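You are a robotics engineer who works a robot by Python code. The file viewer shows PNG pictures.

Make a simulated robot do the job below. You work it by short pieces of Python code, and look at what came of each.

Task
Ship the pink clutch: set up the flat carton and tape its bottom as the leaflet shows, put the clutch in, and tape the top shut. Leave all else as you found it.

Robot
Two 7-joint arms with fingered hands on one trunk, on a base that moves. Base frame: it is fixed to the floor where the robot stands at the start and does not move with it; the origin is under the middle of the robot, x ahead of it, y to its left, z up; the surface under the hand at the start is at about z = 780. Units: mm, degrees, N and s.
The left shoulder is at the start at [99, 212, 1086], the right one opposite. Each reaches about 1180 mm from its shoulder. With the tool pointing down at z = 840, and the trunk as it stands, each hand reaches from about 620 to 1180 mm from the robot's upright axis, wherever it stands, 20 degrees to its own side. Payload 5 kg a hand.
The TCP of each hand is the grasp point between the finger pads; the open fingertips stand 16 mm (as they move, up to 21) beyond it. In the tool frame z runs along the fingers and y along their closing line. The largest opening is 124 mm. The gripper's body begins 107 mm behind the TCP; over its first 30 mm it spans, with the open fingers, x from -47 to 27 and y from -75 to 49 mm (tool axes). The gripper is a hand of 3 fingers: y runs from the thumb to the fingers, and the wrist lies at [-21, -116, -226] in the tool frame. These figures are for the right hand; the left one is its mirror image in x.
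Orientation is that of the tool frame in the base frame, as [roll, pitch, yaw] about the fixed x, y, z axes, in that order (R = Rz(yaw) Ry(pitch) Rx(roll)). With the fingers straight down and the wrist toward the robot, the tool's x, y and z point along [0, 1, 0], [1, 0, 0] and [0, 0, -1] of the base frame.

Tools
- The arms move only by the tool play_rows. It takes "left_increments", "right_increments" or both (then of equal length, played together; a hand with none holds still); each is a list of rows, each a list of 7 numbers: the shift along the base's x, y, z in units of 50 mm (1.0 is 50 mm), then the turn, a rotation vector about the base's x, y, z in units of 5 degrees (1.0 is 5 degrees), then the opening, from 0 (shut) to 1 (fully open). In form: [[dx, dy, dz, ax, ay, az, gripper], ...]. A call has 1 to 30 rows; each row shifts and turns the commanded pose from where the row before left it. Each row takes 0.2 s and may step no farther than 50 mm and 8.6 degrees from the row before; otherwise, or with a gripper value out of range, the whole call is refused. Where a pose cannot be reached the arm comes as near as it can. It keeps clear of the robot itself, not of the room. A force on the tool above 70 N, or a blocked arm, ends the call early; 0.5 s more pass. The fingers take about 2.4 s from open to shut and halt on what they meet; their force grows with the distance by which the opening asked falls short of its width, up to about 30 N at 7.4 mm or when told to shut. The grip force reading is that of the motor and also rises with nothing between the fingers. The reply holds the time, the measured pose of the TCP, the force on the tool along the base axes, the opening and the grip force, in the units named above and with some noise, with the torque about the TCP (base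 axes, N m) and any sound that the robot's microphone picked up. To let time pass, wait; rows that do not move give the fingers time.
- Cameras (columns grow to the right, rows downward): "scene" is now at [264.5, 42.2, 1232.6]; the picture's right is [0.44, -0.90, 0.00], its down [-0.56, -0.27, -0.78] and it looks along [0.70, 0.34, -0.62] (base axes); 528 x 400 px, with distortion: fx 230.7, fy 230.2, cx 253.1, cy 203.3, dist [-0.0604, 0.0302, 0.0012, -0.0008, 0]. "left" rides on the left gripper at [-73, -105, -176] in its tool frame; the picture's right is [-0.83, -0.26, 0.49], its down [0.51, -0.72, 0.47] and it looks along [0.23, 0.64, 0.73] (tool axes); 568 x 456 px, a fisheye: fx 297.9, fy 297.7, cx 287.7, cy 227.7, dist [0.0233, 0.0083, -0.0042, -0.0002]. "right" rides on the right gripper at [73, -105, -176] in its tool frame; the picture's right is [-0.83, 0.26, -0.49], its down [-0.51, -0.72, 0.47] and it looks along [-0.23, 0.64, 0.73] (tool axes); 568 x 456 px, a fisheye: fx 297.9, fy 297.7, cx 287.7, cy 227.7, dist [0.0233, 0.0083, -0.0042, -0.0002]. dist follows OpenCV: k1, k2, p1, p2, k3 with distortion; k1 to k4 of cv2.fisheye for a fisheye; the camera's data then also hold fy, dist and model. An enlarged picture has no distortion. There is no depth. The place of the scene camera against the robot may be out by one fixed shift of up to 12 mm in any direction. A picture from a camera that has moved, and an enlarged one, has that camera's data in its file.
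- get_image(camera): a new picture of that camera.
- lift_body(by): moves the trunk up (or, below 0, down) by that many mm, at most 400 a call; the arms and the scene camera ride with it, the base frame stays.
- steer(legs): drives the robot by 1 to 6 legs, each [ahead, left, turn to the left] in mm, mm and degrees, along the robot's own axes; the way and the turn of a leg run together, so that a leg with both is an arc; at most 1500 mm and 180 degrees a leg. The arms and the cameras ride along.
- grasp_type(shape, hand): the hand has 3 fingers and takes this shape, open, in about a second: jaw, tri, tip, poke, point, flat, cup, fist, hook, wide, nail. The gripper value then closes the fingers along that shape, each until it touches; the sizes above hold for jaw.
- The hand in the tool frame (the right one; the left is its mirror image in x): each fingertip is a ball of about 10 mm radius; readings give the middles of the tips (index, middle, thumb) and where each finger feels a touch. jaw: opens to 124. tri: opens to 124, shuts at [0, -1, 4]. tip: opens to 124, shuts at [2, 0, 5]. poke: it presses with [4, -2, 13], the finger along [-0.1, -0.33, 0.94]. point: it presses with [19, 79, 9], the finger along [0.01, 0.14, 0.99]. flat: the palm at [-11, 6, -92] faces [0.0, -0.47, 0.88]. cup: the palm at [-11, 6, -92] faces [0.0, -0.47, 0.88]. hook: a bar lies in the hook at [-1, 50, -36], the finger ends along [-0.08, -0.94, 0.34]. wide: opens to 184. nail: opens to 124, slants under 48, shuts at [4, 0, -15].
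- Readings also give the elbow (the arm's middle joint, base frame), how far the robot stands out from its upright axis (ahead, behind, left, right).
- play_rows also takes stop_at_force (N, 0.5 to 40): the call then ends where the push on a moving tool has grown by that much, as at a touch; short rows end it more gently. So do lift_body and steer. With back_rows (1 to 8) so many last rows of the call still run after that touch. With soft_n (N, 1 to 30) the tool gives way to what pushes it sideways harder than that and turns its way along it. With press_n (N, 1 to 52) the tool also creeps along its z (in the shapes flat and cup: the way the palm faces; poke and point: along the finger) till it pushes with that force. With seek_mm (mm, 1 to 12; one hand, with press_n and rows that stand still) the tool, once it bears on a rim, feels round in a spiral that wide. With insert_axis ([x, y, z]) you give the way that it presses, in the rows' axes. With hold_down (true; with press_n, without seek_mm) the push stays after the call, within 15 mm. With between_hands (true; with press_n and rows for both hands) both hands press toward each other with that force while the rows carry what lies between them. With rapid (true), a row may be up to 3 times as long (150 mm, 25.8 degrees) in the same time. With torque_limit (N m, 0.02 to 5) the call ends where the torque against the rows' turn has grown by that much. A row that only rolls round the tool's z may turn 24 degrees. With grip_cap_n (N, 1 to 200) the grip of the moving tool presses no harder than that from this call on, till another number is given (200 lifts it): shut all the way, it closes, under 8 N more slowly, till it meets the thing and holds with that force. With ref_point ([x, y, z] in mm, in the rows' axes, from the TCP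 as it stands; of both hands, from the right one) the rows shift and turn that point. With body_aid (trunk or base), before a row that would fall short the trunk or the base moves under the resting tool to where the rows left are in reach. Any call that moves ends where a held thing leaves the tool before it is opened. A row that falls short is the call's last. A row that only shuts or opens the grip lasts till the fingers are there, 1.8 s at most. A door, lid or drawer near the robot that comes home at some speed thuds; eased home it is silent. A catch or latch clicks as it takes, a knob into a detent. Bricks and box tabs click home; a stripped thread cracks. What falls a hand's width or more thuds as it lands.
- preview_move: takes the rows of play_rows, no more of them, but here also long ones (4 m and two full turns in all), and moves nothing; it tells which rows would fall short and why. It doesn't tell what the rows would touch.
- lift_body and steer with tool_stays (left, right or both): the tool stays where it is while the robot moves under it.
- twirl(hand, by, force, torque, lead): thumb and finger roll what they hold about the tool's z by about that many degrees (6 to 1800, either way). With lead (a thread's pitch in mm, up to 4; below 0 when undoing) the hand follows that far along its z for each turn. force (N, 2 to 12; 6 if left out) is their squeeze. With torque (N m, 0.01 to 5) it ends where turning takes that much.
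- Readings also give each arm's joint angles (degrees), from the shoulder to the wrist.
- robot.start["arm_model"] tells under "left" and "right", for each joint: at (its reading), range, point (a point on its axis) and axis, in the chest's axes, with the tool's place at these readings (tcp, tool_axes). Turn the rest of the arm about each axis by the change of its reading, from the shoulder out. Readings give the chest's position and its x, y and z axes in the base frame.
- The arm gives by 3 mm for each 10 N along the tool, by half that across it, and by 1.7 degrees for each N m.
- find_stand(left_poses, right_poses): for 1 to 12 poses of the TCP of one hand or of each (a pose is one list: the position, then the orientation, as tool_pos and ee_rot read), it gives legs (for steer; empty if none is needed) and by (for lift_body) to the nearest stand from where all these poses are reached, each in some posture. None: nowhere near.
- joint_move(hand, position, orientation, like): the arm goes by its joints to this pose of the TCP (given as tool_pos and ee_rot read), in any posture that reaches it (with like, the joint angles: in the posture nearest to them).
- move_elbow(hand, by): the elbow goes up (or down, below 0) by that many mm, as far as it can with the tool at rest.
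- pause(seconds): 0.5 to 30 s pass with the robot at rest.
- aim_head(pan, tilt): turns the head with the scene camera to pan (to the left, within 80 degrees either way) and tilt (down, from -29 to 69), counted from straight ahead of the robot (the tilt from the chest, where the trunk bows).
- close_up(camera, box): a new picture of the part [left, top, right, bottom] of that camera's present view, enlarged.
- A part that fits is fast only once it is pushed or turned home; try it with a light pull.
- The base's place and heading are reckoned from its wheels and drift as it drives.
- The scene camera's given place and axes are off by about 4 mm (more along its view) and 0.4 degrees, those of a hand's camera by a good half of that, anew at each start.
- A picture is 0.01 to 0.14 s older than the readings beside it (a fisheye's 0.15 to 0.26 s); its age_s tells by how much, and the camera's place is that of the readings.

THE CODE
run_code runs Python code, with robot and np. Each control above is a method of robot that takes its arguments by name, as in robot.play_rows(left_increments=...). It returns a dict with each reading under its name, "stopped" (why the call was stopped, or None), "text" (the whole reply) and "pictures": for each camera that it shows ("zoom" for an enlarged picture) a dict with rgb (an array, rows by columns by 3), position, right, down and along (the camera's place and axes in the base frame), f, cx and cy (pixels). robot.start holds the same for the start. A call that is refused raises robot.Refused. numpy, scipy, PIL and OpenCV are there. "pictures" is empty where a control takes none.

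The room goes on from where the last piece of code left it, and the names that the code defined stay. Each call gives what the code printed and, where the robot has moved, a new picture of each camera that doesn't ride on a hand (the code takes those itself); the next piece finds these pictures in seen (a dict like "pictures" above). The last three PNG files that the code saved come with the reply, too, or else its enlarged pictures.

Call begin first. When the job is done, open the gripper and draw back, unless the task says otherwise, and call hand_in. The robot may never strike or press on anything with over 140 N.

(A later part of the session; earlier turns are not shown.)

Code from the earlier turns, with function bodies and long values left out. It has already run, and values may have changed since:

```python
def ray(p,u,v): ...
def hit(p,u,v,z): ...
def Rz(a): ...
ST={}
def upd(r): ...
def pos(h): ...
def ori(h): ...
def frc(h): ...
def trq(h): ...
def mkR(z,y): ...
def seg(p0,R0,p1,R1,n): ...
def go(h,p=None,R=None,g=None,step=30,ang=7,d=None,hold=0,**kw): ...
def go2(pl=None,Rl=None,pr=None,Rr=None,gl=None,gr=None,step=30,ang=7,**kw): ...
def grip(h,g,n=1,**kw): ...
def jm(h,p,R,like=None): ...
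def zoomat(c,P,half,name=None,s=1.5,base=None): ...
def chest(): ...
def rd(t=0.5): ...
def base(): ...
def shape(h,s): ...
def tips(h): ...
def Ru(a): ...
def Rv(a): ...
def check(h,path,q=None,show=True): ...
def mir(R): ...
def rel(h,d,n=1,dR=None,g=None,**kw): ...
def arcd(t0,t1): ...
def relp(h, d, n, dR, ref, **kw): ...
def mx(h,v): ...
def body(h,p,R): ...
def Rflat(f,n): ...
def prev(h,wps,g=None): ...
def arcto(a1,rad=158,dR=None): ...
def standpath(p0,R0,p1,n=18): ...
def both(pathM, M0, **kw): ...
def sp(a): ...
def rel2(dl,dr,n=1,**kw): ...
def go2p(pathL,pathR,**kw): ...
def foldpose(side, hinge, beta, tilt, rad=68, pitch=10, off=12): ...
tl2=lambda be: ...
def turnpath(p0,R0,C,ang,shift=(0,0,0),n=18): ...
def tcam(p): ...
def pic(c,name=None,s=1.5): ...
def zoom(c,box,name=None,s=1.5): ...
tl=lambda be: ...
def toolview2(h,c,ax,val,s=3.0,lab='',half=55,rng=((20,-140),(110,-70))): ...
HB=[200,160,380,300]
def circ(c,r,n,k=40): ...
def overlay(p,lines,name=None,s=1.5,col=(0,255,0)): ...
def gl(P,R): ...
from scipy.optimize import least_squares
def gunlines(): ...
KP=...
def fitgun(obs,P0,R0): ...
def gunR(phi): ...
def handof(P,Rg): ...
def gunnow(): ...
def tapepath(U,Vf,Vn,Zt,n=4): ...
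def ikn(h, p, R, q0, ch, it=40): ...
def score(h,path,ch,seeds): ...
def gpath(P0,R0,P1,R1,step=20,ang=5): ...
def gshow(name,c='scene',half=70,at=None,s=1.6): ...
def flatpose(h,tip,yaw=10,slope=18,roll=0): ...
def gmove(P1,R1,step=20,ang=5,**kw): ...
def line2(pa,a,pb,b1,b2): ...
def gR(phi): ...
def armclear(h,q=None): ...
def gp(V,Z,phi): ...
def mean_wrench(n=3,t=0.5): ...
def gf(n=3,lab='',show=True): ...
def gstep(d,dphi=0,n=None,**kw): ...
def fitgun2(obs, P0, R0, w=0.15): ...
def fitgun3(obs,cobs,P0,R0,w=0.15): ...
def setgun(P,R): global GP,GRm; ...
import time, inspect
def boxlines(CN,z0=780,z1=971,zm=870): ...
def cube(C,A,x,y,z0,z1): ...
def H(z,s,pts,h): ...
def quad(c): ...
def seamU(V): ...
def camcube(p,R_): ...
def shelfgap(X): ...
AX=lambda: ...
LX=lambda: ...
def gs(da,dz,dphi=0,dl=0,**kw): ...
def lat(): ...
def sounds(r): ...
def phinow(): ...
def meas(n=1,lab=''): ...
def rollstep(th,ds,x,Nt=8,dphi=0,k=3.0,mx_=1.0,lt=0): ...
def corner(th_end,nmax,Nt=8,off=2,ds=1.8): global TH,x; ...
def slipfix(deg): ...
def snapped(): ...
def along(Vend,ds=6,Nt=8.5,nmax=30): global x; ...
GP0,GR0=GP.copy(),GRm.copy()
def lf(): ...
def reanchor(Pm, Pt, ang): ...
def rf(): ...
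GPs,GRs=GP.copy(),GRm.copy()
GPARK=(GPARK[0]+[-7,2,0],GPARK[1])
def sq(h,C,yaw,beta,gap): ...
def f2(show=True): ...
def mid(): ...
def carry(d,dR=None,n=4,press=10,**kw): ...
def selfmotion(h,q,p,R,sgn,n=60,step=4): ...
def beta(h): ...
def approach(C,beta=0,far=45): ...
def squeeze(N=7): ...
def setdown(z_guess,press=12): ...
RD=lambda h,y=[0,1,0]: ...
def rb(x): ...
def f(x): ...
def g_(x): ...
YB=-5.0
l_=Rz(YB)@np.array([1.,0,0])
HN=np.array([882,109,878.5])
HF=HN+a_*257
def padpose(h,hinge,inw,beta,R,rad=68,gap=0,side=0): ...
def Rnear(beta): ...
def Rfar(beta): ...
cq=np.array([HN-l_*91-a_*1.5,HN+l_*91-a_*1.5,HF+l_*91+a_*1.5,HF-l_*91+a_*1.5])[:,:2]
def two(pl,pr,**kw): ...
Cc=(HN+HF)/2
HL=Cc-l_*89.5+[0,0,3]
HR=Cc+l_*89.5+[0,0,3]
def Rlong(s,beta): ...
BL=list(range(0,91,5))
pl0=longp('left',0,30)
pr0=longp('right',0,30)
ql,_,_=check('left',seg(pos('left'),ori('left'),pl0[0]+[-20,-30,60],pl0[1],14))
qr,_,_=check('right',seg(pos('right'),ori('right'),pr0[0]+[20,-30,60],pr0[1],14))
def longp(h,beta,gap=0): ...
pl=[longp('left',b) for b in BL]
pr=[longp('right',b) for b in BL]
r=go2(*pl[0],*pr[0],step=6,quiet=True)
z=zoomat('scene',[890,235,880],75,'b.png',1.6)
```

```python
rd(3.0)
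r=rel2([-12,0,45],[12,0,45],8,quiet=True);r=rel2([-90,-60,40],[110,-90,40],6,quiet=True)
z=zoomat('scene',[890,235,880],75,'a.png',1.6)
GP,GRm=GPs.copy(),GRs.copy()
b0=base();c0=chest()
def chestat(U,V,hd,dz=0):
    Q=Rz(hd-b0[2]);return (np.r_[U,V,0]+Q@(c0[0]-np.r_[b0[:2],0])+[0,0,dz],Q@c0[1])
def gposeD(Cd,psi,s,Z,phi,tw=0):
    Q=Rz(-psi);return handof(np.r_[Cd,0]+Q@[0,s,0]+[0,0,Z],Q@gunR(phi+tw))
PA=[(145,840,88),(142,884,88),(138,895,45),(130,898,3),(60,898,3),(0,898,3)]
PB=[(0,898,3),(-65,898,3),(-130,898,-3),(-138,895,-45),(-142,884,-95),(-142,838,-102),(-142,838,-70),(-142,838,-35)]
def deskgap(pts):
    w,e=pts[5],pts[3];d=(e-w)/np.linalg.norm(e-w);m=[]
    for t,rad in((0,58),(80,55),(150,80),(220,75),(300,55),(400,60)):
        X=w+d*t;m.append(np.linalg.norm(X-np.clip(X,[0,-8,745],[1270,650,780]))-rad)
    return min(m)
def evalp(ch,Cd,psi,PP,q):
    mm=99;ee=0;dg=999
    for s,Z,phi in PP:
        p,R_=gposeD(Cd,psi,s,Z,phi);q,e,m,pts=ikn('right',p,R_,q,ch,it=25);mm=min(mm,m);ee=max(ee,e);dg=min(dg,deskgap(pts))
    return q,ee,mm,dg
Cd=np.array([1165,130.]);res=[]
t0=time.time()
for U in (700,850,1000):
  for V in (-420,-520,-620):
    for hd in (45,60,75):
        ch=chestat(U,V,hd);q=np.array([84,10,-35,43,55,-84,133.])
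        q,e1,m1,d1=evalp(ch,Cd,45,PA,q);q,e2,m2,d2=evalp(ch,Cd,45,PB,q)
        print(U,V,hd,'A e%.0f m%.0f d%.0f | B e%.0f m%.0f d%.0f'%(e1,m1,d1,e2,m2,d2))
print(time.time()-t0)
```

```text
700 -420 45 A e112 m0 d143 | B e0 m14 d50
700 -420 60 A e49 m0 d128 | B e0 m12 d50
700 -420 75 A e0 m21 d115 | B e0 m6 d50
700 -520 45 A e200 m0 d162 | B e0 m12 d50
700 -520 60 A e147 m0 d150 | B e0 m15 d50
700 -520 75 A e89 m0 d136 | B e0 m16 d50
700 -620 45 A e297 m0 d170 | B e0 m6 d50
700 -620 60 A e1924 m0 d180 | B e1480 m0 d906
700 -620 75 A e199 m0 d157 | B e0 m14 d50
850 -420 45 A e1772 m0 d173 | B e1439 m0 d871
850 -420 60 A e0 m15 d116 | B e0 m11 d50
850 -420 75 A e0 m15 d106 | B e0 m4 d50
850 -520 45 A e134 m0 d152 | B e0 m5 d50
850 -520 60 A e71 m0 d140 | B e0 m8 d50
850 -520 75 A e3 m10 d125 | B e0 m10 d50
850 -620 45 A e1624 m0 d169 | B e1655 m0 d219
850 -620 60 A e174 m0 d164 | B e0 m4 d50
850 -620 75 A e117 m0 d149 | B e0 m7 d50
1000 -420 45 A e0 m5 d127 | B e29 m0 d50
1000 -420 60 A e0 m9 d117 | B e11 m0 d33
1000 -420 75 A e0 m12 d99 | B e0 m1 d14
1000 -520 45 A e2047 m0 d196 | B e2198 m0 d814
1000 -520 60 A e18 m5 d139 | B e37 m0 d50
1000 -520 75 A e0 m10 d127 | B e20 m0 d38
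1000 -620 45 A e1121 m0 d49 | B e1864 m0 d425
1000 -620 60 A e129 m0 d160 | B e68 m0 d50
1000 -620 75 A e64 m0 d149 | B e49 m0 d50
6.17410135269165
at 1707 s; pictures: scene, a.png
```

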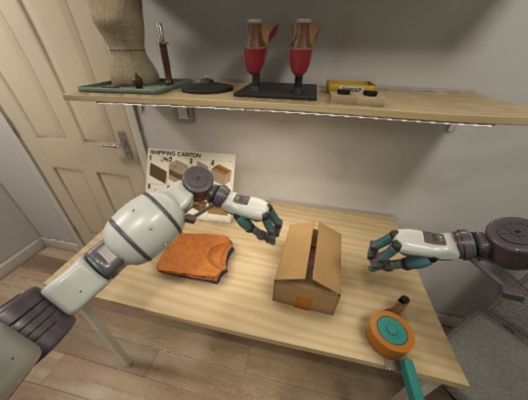

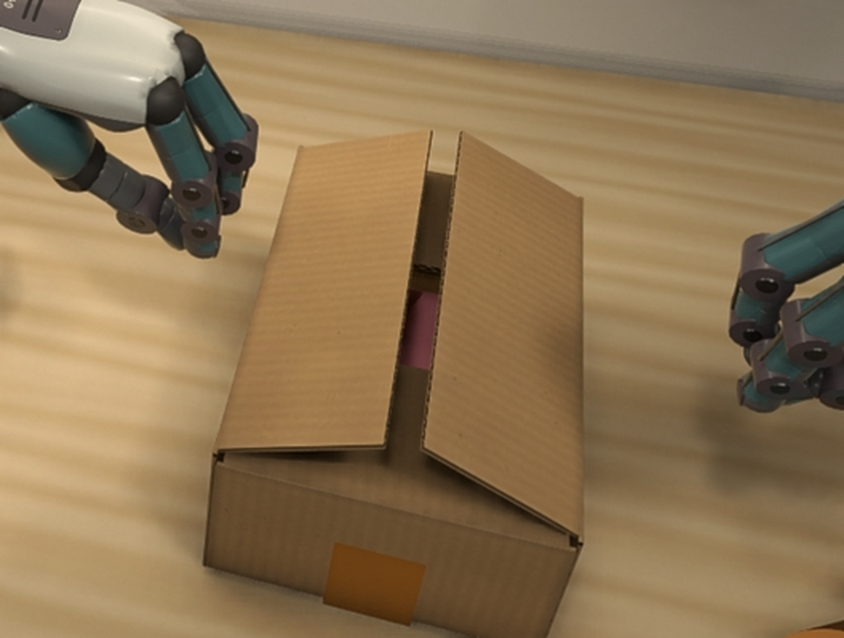

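```python
def goto(U,V,hd,**kw):
    b=base();dh=hd-b[2];d=Rz(-b[2])[:2,:2]@(np.array([U,V])-b[:2])
    legs=[[float(d[0]),float(d[1]),0]] if np.linalg.norm(d)>3 else []
    if abs(dh)>0.5: legs.append([0,0,float(dh)])
    r=upd(robot.steer(legs=legs,**kw));sounds(r);print(r['stopped'],base());return r
r=rel2([-60,-60,30],[30,-80,30],4,quiet=True)
goto(925,-627,90.3)
shape('right','hook')
b=pic('scene','s.png',1.8)
zs=zoomat('scene',GPARK[0]+[-30,-150,0],55,base=b);overlay(zs,gl(*GPARK)+[[[900,-7,780],[1270,-7,780],[1270,300,780]]],'a.png',1.6);print(pos('right'),ST['right_joint angles'])
```

```text
None [ 920.8 -630.    90. ]
[1248.7 -120.9 1011.3] [48.3, 98.6, -45.9, 122.5, 163.5, -35.8, -100.3]
at 1713 s; pictures: scene, s.png, a.png
```

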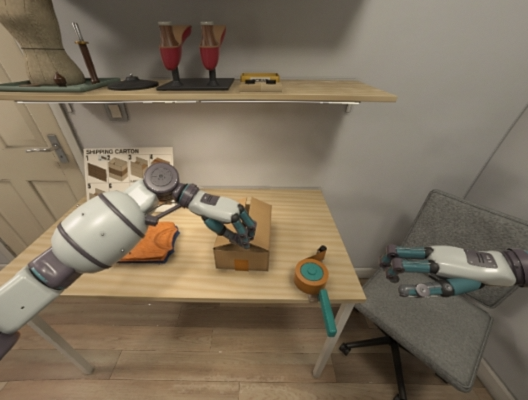

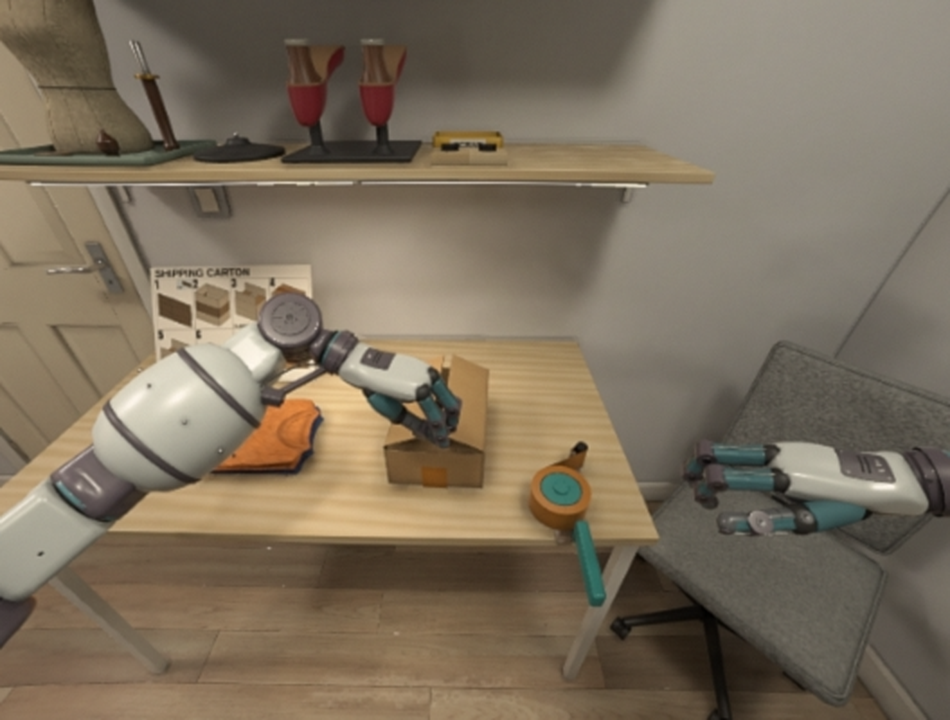

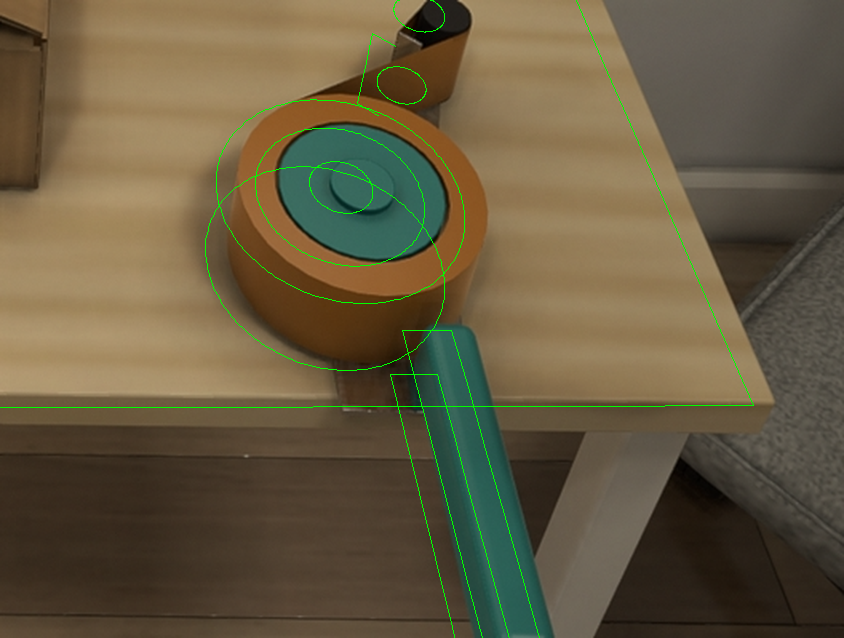

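```python
hub=hit(zs,362/1.6,185/1.6,841);rt=hit(zs,444/1.6,15/1.6,837);cor=hit(zs,772/1.6,403/1.6,779)
print(hub,GPARK[0]+GPARK[1]@KP['hub'],rt,GPARK[0]+GPARK[1]@KP['rtop'],cor)
reanchor(hub,GPARK[0]+GPARK[1]@KP['hub'],0)
r=go('left',d=[-150,-60,30],quiet=True)
def handfor(P,Rg,gp_,gr_):
    R=Rg@gr_.T;return P-R@gp_,R
TS=np.array([[8.8,-12.6,-47.1],[-14,-10.6,-56.2]])
for nm,(g1,g2) in (('neg',(GPs,GRs)),('pos',(GP0,GR0))):
    p,R_=handfor(*GPARK,g1,g2);print(nm,p,[(p+R_@t).round().tolist() for t in TS],body('right',p,R_))
pg,Rg_=handfor(*GPARK,GP0,GR0)
ph=pg+[0,-8,130];q,e,m,pts=ikn('right',ph,Rg_,[56,52,-46,94,-54,73,115],chest());print(q.round(),e,m)
r=jm('right',ph,Rg_,like=q);print(r['stopped'],ST['right_joint angles'],pos('right'))
```

```text
[1110.4   58.8  841. ] [1101.5   59.   839.4] [1172.7  162.3  837. ] [1160.7  163.2  837.4] [1278.9   -5.1  779. ]
{'o': array([469.1,  46.2,   0. ]), 'a': -18.06} [ 911.8 -629.7   90. ]
neg [1099.8  -80.4  747.5] [[1133.0, -73.0, 784.0], [1133.0, -48.0, 784.0]] {'cam': array([1279.,  -94.,  871.]), 'wrist': array([1301.,   11.,  875.]), 'heel': array([1253.,  -32.,  833.]), 'thumbbase': array([1174.,  -66.,  780.]), 'knuckle': array([1111.,  -45.,  842.])}
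pos [1093.6  -71.5  744.3] [[1127.0, -73.0, 781.0], [1133.0, -49.0, 781.0]] {'cam': array([1263., -129.,  868.]), 'wrist': array([1311.,  -34.,  873.]), 'heel': array([1254.,  -63.,  830.]), 'thumbbase': array([1169.,  -76.,  777.]), 'knuckle': array([1113.,  -40.,  839.])}
[ 60.  64. -56. 105. -47.  53. 116.] 7.747731632227036e-05 39.135895044329544
None [59.9, 63.8, -56.0, 105.0, -46.7, 53.4, 116.5] [1093.6  -80.5  873.3]
at 1721 s; pictures: scene
```

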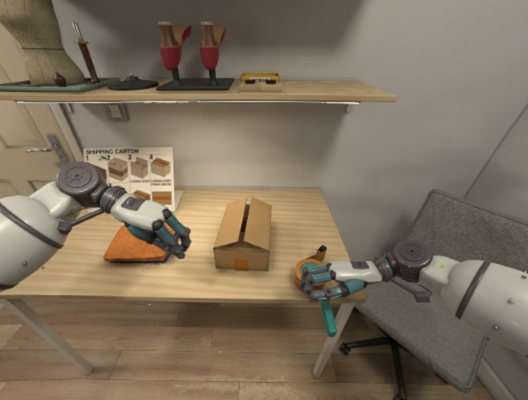

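```python
print(tips('right'))
r=go('right',pg+[-2,-3,50],Rg_,step=12,quiet=True,stop_at_force=3);print(r['stopped'])
zs=zoomat('scene',GPARK[0]+[-30,-190,0],50);overlay(zs,gl(*GPARK),'a.png',1.6)
r=go('right',pg+[-1,-2,3],Rg_,step=3,quiet=True,stop_at_force=2);print(r['stopped'],pos('right'),pg,tips('right'),ST.get('right_touch'));rf()
zs=zoomat('scene',GPARK[0]+[-30,-190,0],50);overlay(zs,gl(*GPARK),'b.png',1.6)
zr=pic('right');overlay(zr,gl(*GPARK),'c.png',1.6);
```

```text
[[1066.9  -75.3  913. ]
 [1062.3  -50.2  898.7]
 [1061.3 -110.4  962.3]]
None
stopped in row 16 (right hand): the force on the tool changed by as much as was asked; the commanded pose now lies on the row's line, as far along as the tool got [1091.4  -71.8  752.8] [1093.6  -71.5  744.3] [[1064.7  -67.1  792.6]
 [1060.   -41.9  778.5]
 [1059.  -102.6  841.5]] [None, None, [28.4, -6.7, -79.2]]
   right [1091.4  -71.9  752.8] [ 0.2 -0.2  0.9] [ 0.  -0.1 -0. ]
at 1729 s; pictures: scene, a.png, b.png, c.png
```

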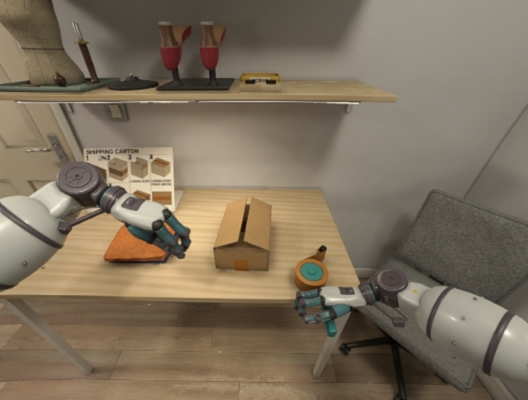

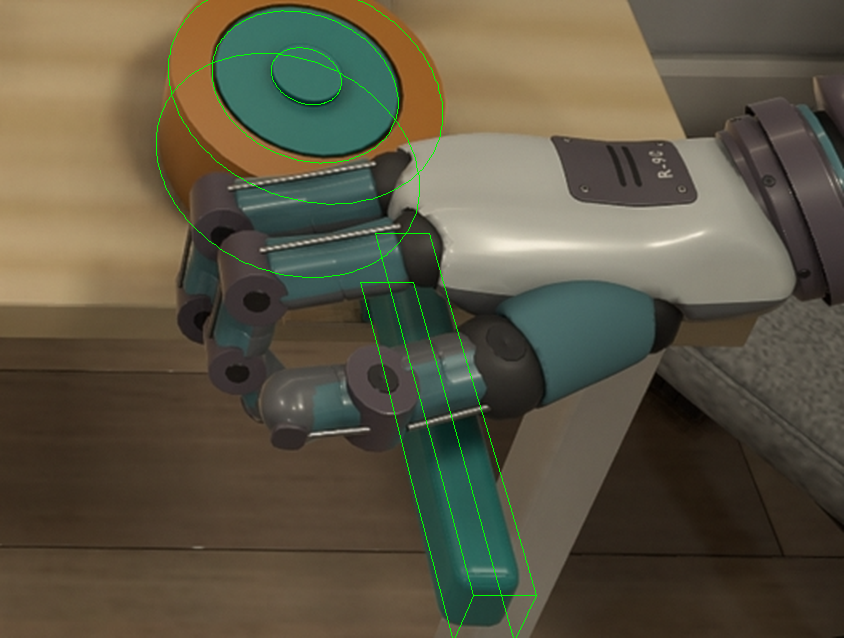

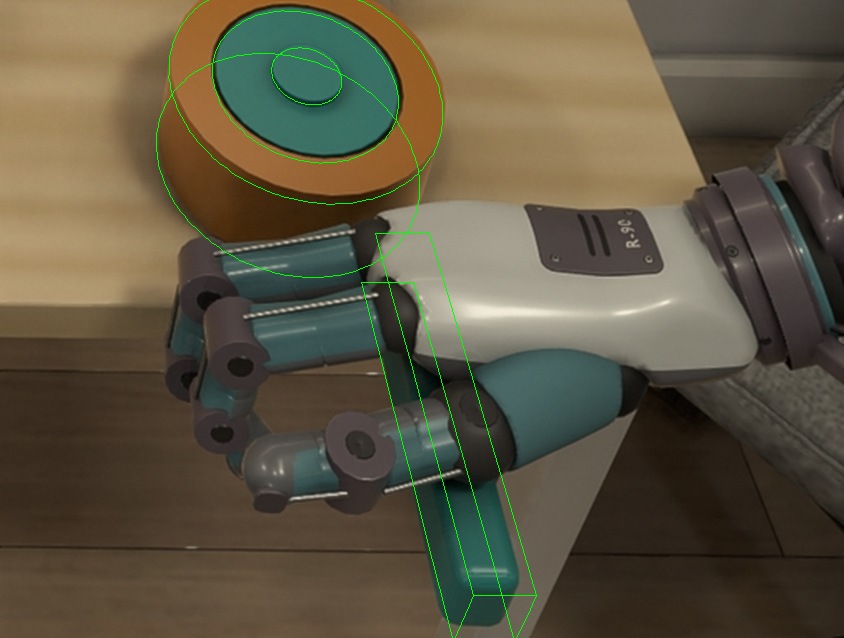

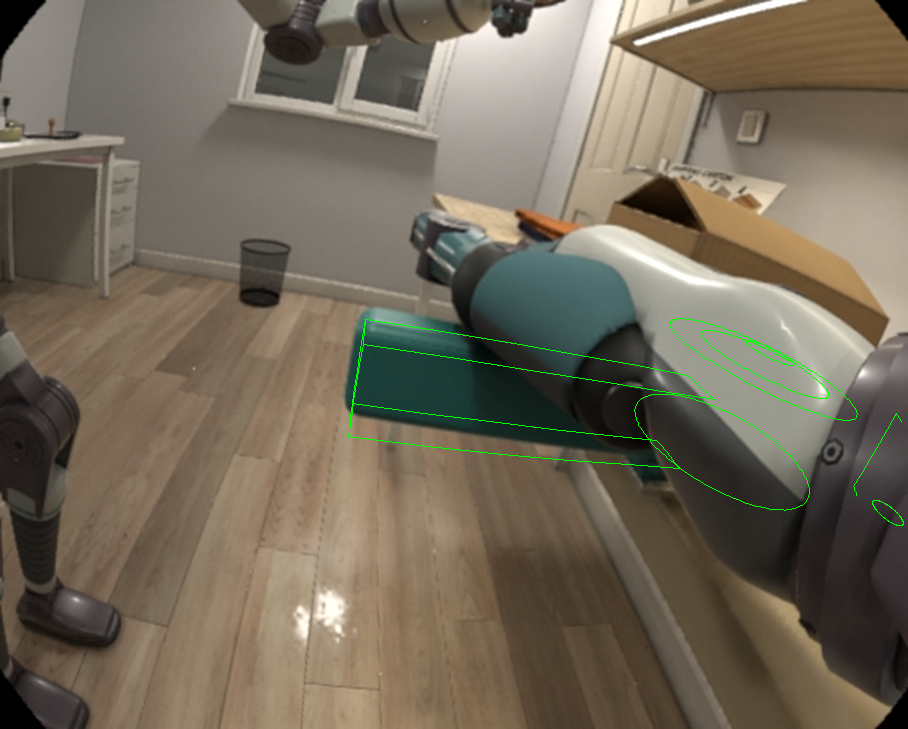

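```python
for g in (0.7,0.45,0.3,0.15,0.0):
    r=grip('right',g,2,quiet=True,grip_cap_n=200);sounds(r);print(g,ST['right_finger_gap'],ST['right_grip_force'],frc('right'),trq('right').round(2),ST['right_fingertips'][:2],ST.get('right_touch'))
rd(1.0);rf();print(ST['right_fingertips'],ST.get('right_touch'))
zs=zoomat('scene',GPARK[0]+[-30,-150,0],55);overlay(zs,gl(*GPARK),'b.png',1.6)
zr=zoom('right',HB,'c.png',1.2)
```

```text
0.7 27.9 0.0 [0.5 0.2 1.9] [-0.  -0.1 -0. ] [[11.2, 22.8, -29.5], [-13.0, 25.5, -23.6]] [None, None, [29.0, -7.7, -79.0]]
0.45 17.9 0.1 [-0.4  0.3  1.6] [ 0. -0.  0.] [[10.3, 13.0, -42.1], [-14.0, 13.9, -36.6]] [None, None, [29.3, -6.7, -79.1]]
0.3 12.6 0.1 [-0.4 -0.4  2.9] [ 0.  -0.1 -0. ] [[11.2, 9.2, -49.6], [-14.2, 10.8, -45.1]] [[6.8, -1.5, -50.6], None, [29.1, -8.1, -80.0]]
0.15 8.9 10.1 [-1.6 -0.4  1.8] [-0.1 -0.1  0.1] [[10.7, 7.6, -54.3], [-13.8, 7.3, -50.6]] [[4.1, -1.4, -58.4], [-10.7, -2.9, -52.8], [26.5, -10.9, -82.8]]
0.0 5.3 26.5 [-1.5  0.8  2.2] [-0.1 -0.2  0.1] [[11.2, 6.0, -60.7], [-14.1, 6.4, -54.0]] [None, [-20.8, -4.3, -60.0], [24.1, -14.9, -85.6]]
   right [1092.3  -72.2  752.2] [-1.8 -0.2  1.8] [-0.1 -0.3  0.1]
[[11.1, 1.7, -74.3], [-14.0, 4.5, -68.0], [62.4, 58.5, -50.5]] [[4.5, -3.4, -84.0], [-19.7, -2.3, -78.3], [19.8, -20.5, -90.5]]
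at 1736 s; pictures: scene, b.png, c.png
```

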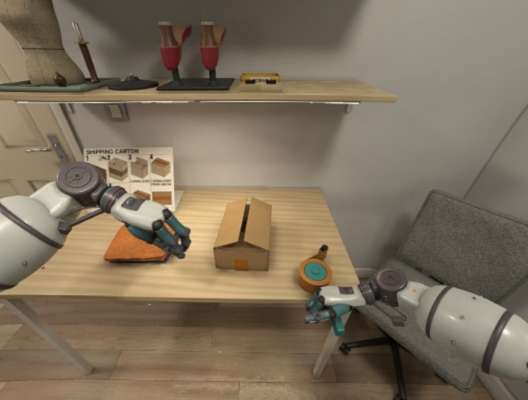

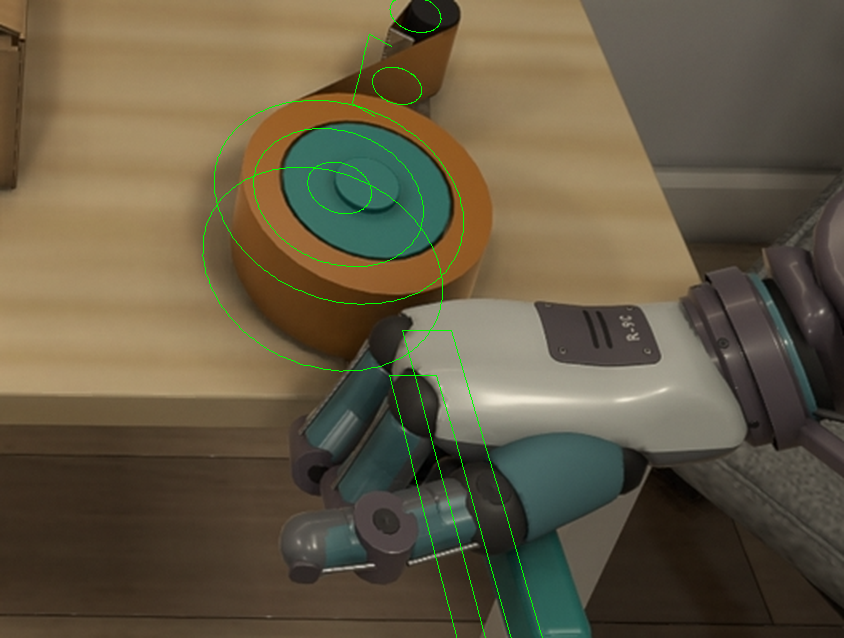

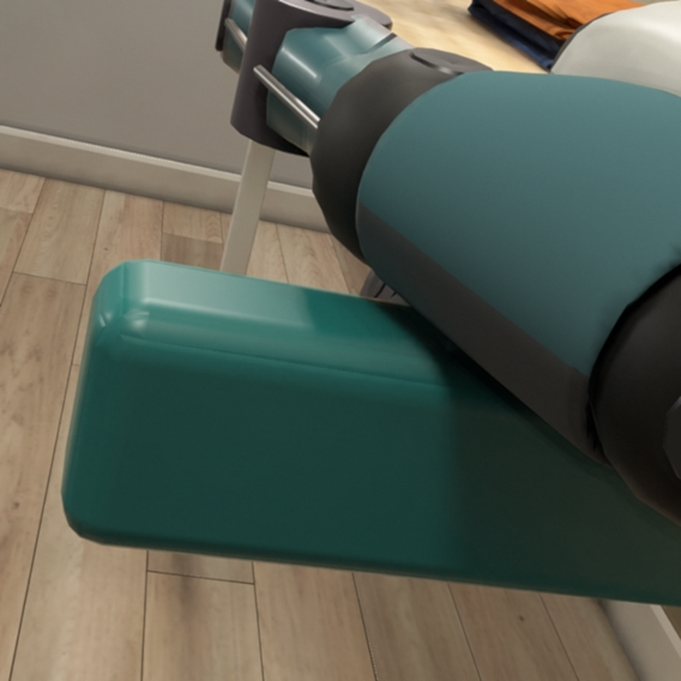

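```python
for g in (0.15,0.4,0.7,1.0):
    r=grip('right',g,2,quiet=True);sounds(r)
rf()
r=rel('right',[0,0,70],10,quiet=True,stop_at_force=4);print(r['stopped'])
Rh=mkR([0,0,-1],[-1,0,0])@(Rv(-18)@Ru(-15)).T;HC=np.array([0,27,-55.])
r=go('right',[1200,-80,900],Rh,quiet=True);print(r['stopped'],ST['right_joint angles'])
zs=zoomat('scene',GPARK[0]+[-30,-150,0],62);overlay(zs,gl(*GPARK),'a.png',1.6)
zr=pic('right');overlay(zr,gl(*GPARK),'b.png',1.8);
```

```text
right [1092.5  -72.2  752.9] [-0.4 -0.7  2.9] [-0.  -0.2 -0. ]
None
None [82.7, 61.6, -67.9, 107.0, -78.6, 84.1, 139.2]
at 1746 s; pictures: scene, a.png, b.png
```

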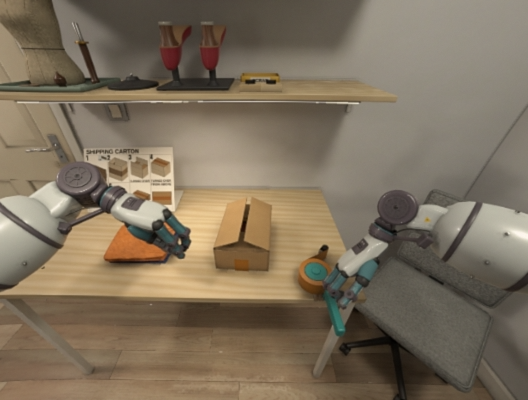

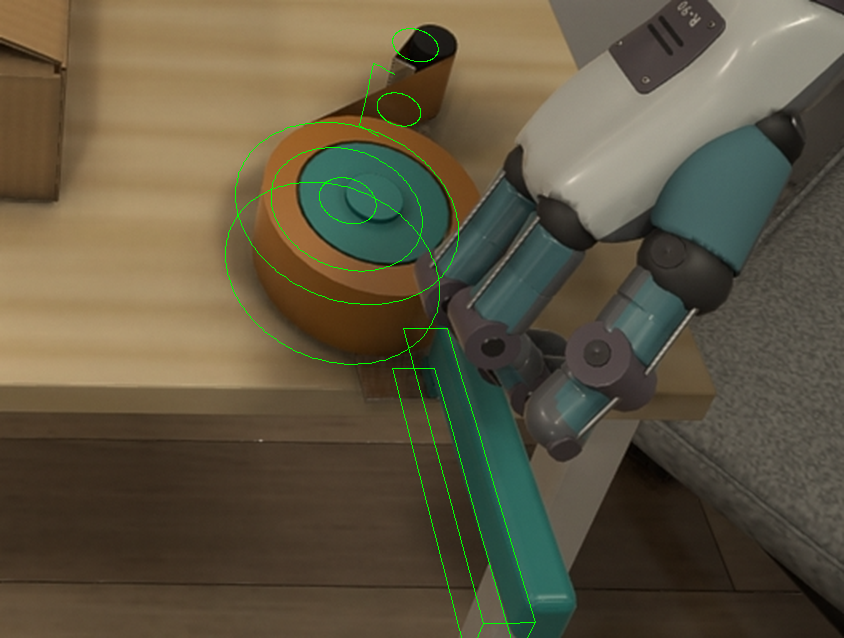

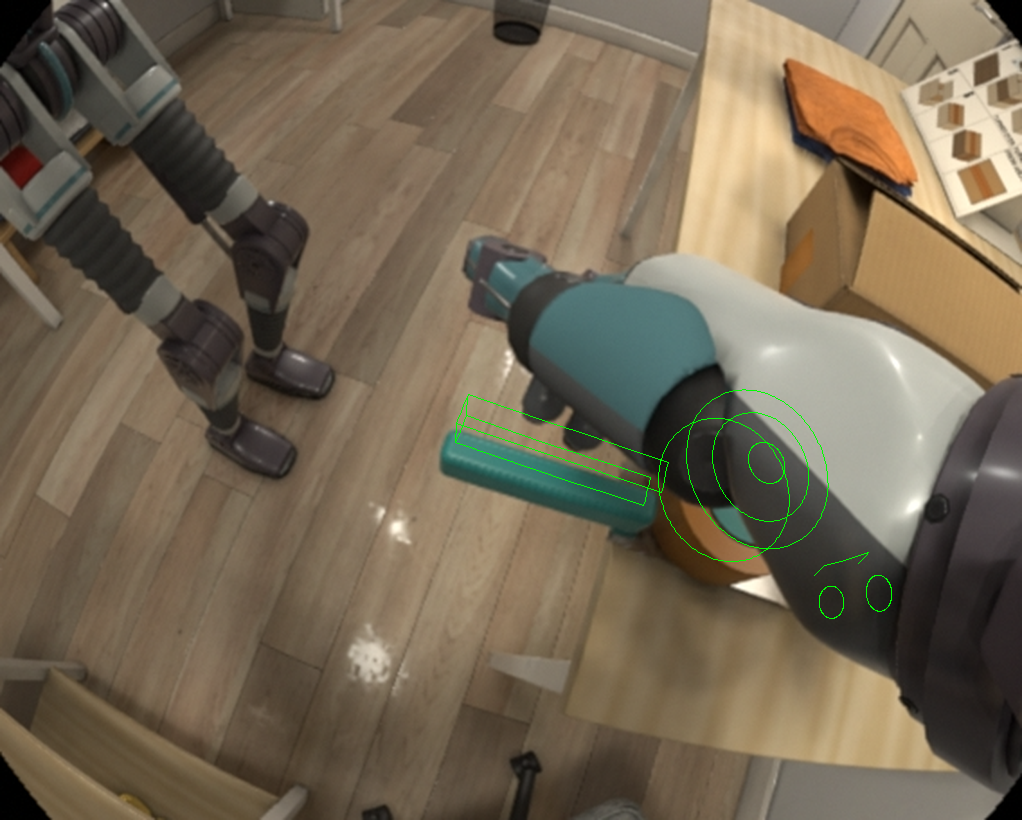

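```python
def fitflat(obs,x0):
    def f(x):
        P=np.array([x[0],x[1],811.]);R=Rz(x[2]);e=[]
        for p,k,u,v in obs:
            X=P+R@(KP[k] if isinstance(k,str) else np.array(k,float));d=ray(p,u,v);w=X-p['position'];e+=list(w-d*(w@d))
        return np.array(e)
    o=least_squares(f,x0);print(o.x.round(1),np.linalg.norm(o.fun.reshape(-1,3),axis=1).round(1));return np.array([o.x[0],o.x[1],811.]),Rz(o.x[2])
GPARK=fitflat([(zs,'hub',374/1.6,196/1.6),(zs,'rtop',433/1.6,43/1.6),(zs,[-34.5,-289,15],552/1.6,601/1.6),(zr,[-34.5,-289,15],449/1.8,452/1.8)],[1170,165,3])
overlay(zs,gl(*GPARK),'a.png',1.6);overlay(zr,gl(*GPARK),'b.png',1.8)
Pg,Gg=GPARK;Hc=Pg+Gg@[-34.5,-164-48,-1];Rh2=Gg@Rh;pg=Hc-Rh2@HC
print('handle front',Pg+Gg@[-34.5,-164,0],'tcp',pg,'open tips',[(pg+Rh2@np.array(t)).round().tolist() for t in ST['right_fingertips']],'closed',[(pg+Rh2@t).round().tolist() for t in TS])
check('right',seg(pos('right'),ori('right'),pg+[-12,0,60],Rh2,6)+[(pg,Rh2)])
```

```text
[1170.3  166.6    2.8] [1.7 1.6 5.5 6.2]
handle front [1144.     1.1  811. ] tcp [1186.7  -61.9  766.5] open tips [[1141.0, -70.0, 777.0], [1139.0, -46.0, 762.0], [1114.0, -109.0, 817.0]] closed [[1186.0, -56.0, 816.0], [1183.0, -31.0, 817.0]]
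check right err 0.2 margin 31 q [ 76.  55. -72.  96. -85.  78. 130.] elbow [1495. -318. 1097.]
at 1746 s; pictures: a.png, b.png
```

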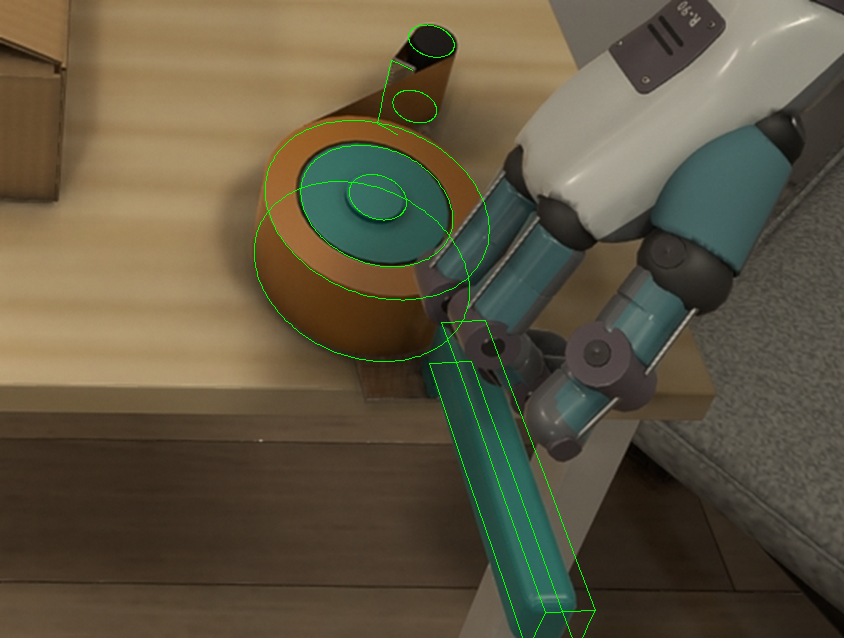

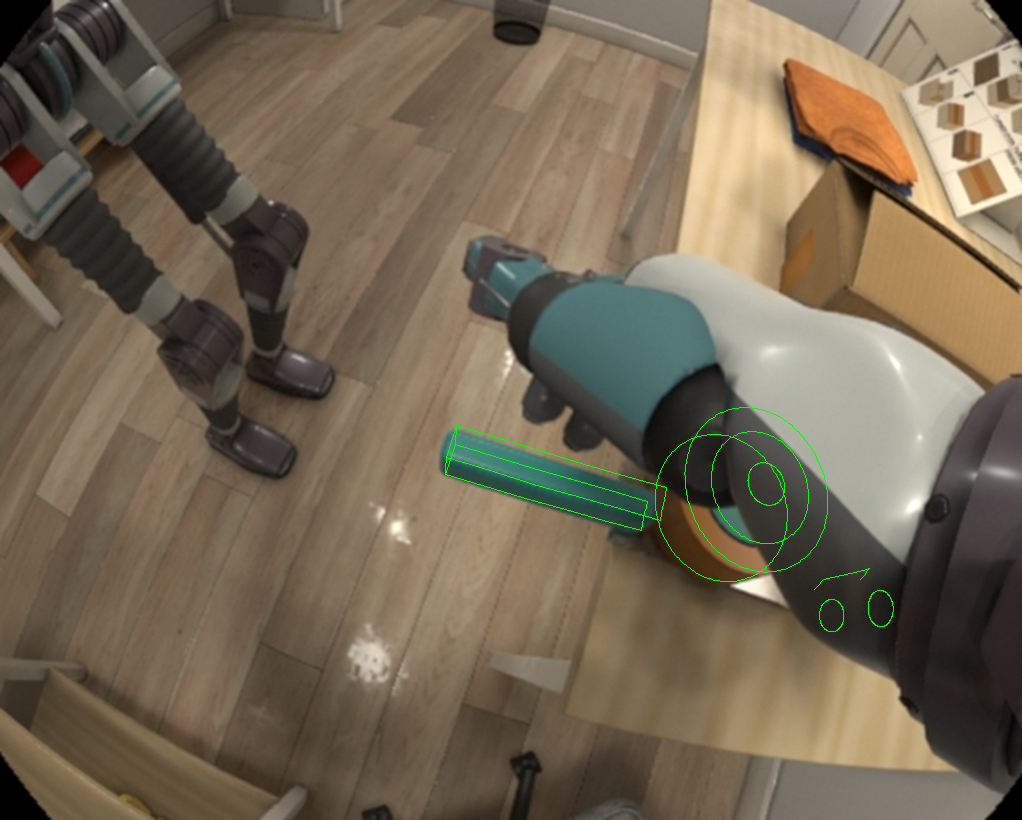

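```python
pg=pg+[1,0,0]
r=go('right',pg+[-17,0,75],Rh2,step=15,quiet=True)
r=go('right',pg+[-17,0,0],Rh2,step=4,quiet=True,stop_at_force=2);print(r['stopped'],pos('right'),ST.get('right_touch'))
if not r['stopped']:
    r=go('right',pg,Rh2,step=2,quiet=True,stop_at_force=1.5);print(r['stopped'],pos('right'),ST.get('right_touch'))
rf();print(tips('right'))
zs=zoomat('scene',Pg+[-30,-190,0],50);overlay(zs,gl(*GPARK),'a.png',1.6)
zr=pic('right');overlay(zr,gl(*GPARK),'b.png',1.8);
```

```text
None [1169.1  -62.6  765.2] [None, None, [18.7, -20.8, -90.0]]
None [1188.8  -62.2  767. ] [None, None, [49.6, 30.1, -56.5]]
   right [1188.8  -62.1  767. ] [-0.4 -0.1  0.9] [-0.  0. -0.]
[[1143.4  -69.8  777.8]
 [1141.6  -46.4  762.2]
 [1115.2 -108.2  815.9]]
at 1755 s; pictures: scene, a.png, b.png
```

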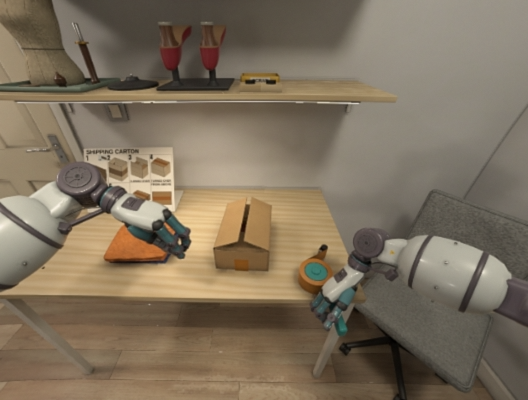

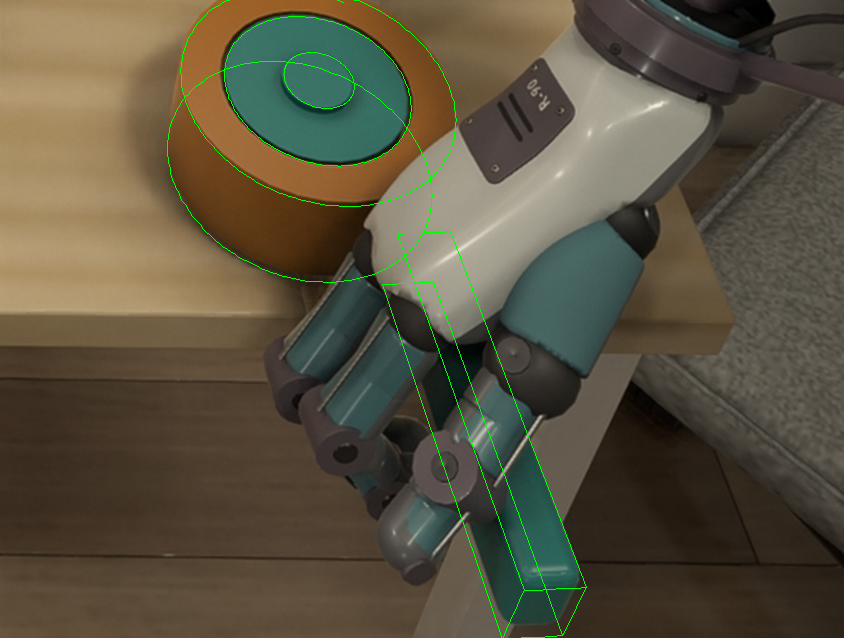

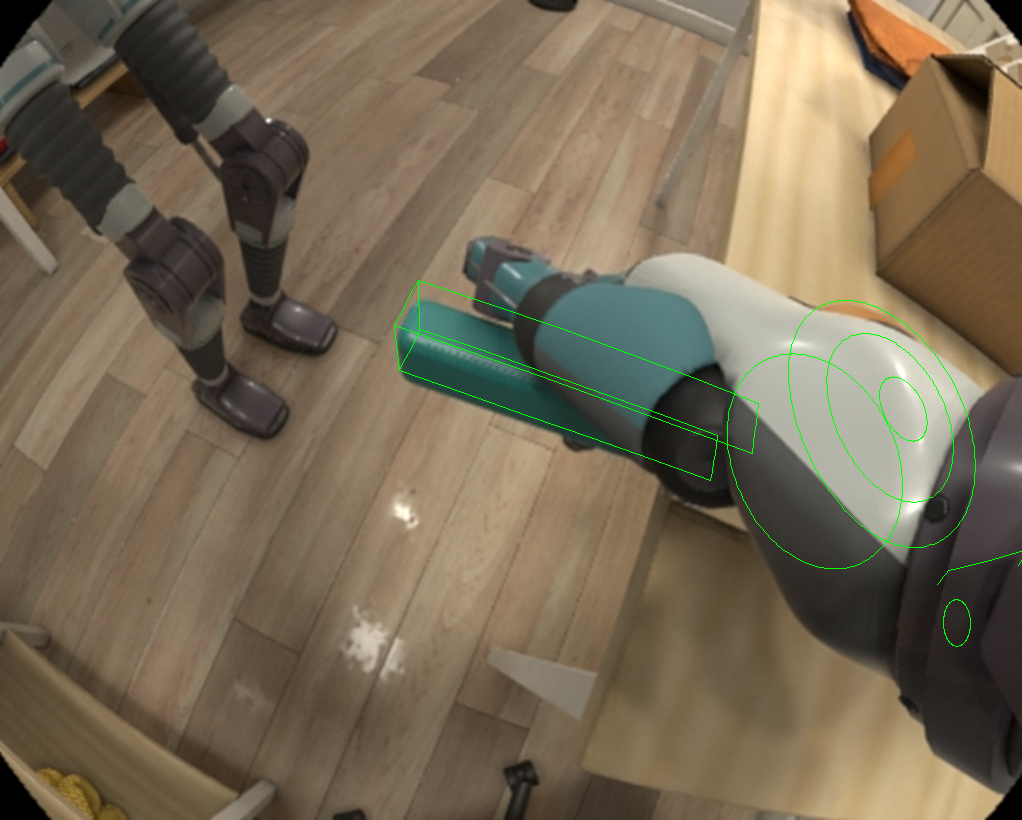

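```python
for g in (0.7,0.45,0.3,0.15,0.0):
    r=grip('right',g,2,quiet=True);sounds(r);print(g,ST['right_finger_gap'],ST['right_grip_force'],frc('right'),trq('right').round(2),ST['right_fingertips'][:2],ST.get('right_touch'))
rd(1.0);rf();print(ST['right_fingertips'],ST.get('right_touch'))
zs=zoomat('scene',GPARK[0]+[-30,-130,0],55);overlay(zs,gl(*GPARK),'b.png',1.6)
zr=zoom('right',HB,'c.png',1.2)
```

```text
0.7 25.8 1.6 [-0.4 -0.  -0.8] [-0.1 -0.  -0.1] [[10.8, 21.5, -31.0], [-13.6, 22.2, -27.3]] [[12.6, 18.9, -37.7], None, [44.9, 19.1, -64.4]]
0.45 21.1 7.0 [0.4 0.6 0. ] [-0.1 -0.1 -0. ] [[11.1, 15.9, -34.0], [-14.2, 14.7, -36.7]] [[13.1, 14.3, -40.1], None, [44.4, 15.7, -67.0]]
0.3 17.4 19.0 [-0.1  1.2 -0.1] [-0.2 -0.  -0. ] [[9.9, 11.0, -36.3], [-14.4, 10.5, -42.8]] [[13.1, 11.9, -42.4], [-12.5, 8.9, -50.6], [44.0, 16.2, -68.8]]
0.15 14.5 30.4 [-1.5  1.3  0.9] [0.2 0.3 0.2] [[9.5, 4.5, -39.4], [-14.2, 5.3, -48.0]] [[11.3, 6.2, -45.6], [-11.6, 4.5, -53.9], [42.7, 14.0, -69.8]]
0.0 13.7 30.0 [-1.7  0.8  2.2] [0.4 0.5 0.1] [[10.2, 2.3, -40.1], [-14.1, 2.6, -48.6]] [[11.7, 4.2, -46.1], [-12.7, 2.9, -54.6], [42.1, 13.4, -70.9]]
   right [1188.1  -62.3  768.7] [-2.1  0.8  3.4] [0.5 0.6 0.1]
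[[10.1, 1.1, -40.6], [-14.4, 0.8, -49.9], [64.2, 59.4, -52.2]] [[11.1, 2.7, -46.8], [-11.9, 1.6, -56.3], [42.2, 12.2, -71.5]]
at 1762 s; pictures: scene, b.png, c.png
```

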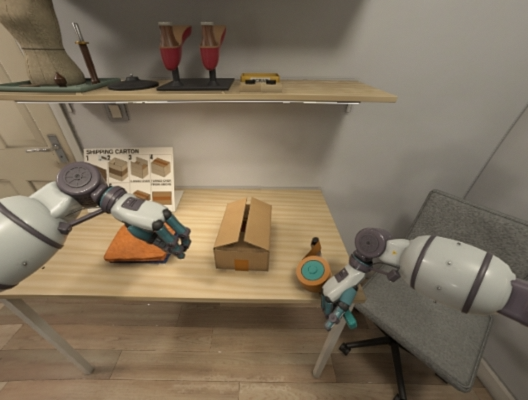

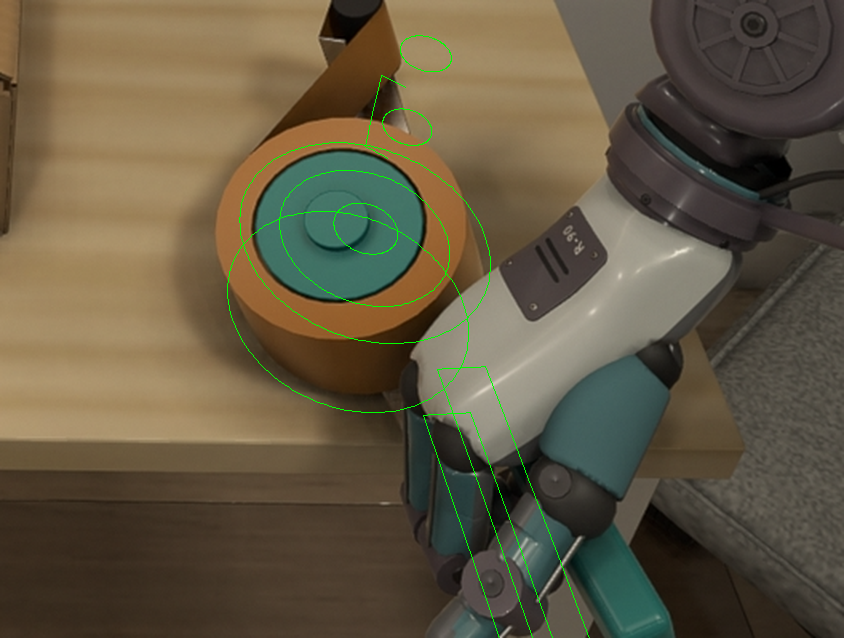

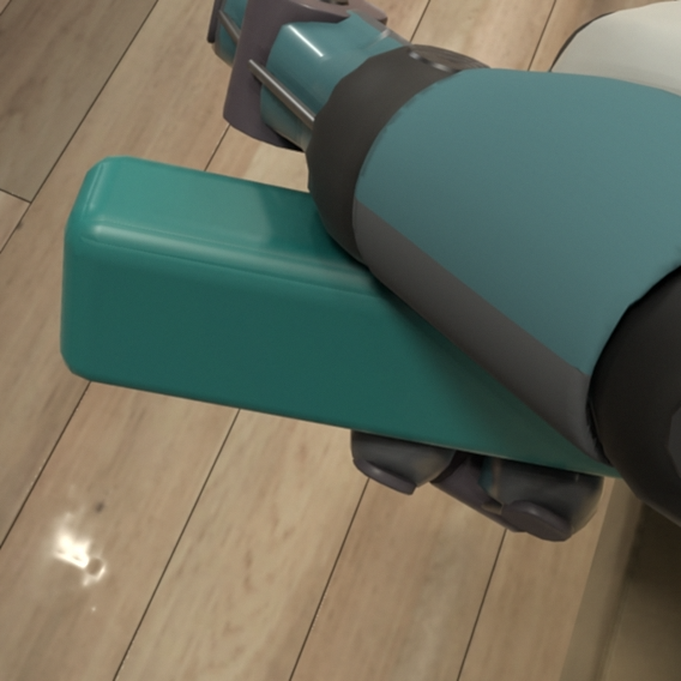

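```python
r=rel('right',[0,0,25],8,quiet=True);sounds(r);rf();print(ST['right_fingertips'],ST.get('right_touch'))
r=rel('right',[0,0,45],8,quiet=True);sounds(r);rd(2);rf();print(ST['right_fingertips'],ST.get('right_touch'),ST['right_finger_gap'])
GP,GRm=GP0.copy(),GR0.copy()
P,R=gunnow();zs=zoomat('scene',P+R@[-30,-110,0],55);overlay(zs,gl(P,R),'b.png',1.6)
zr=zoom('right',HB);overlay(zr,gl(P,R),'c.png',1.4);
```

```text
right [1189.2  -62.4  792.9] [ 0.2 -0.1 -4. ] [-0.5 -0.2 -0. ]
[[10.3, -4.3, -44.3], [-15.3, -5.9, -52.7], [64.3, 59.7, -52.5]] [[11.7, -2.5, -48.9], [-12.4, -3.0, -58.6], [33.3, -1.3, -78.5]]
   right [1188.2  -62.6  836.7] [-0.1 -0.  -4. ] [-0.5 -0.2  0. ]
[[8.7, -5.3, -44.4], [-15.3, -5.9, -52.7], [64.3, 59.7, -52.5]] [[12.3, -3.9, -48.4], [-12.0, -3.9, -58.1], [33.7, -0.6, -79.3]] 11.1
at 1769 s; pictures: scene, b.png, c.png
```

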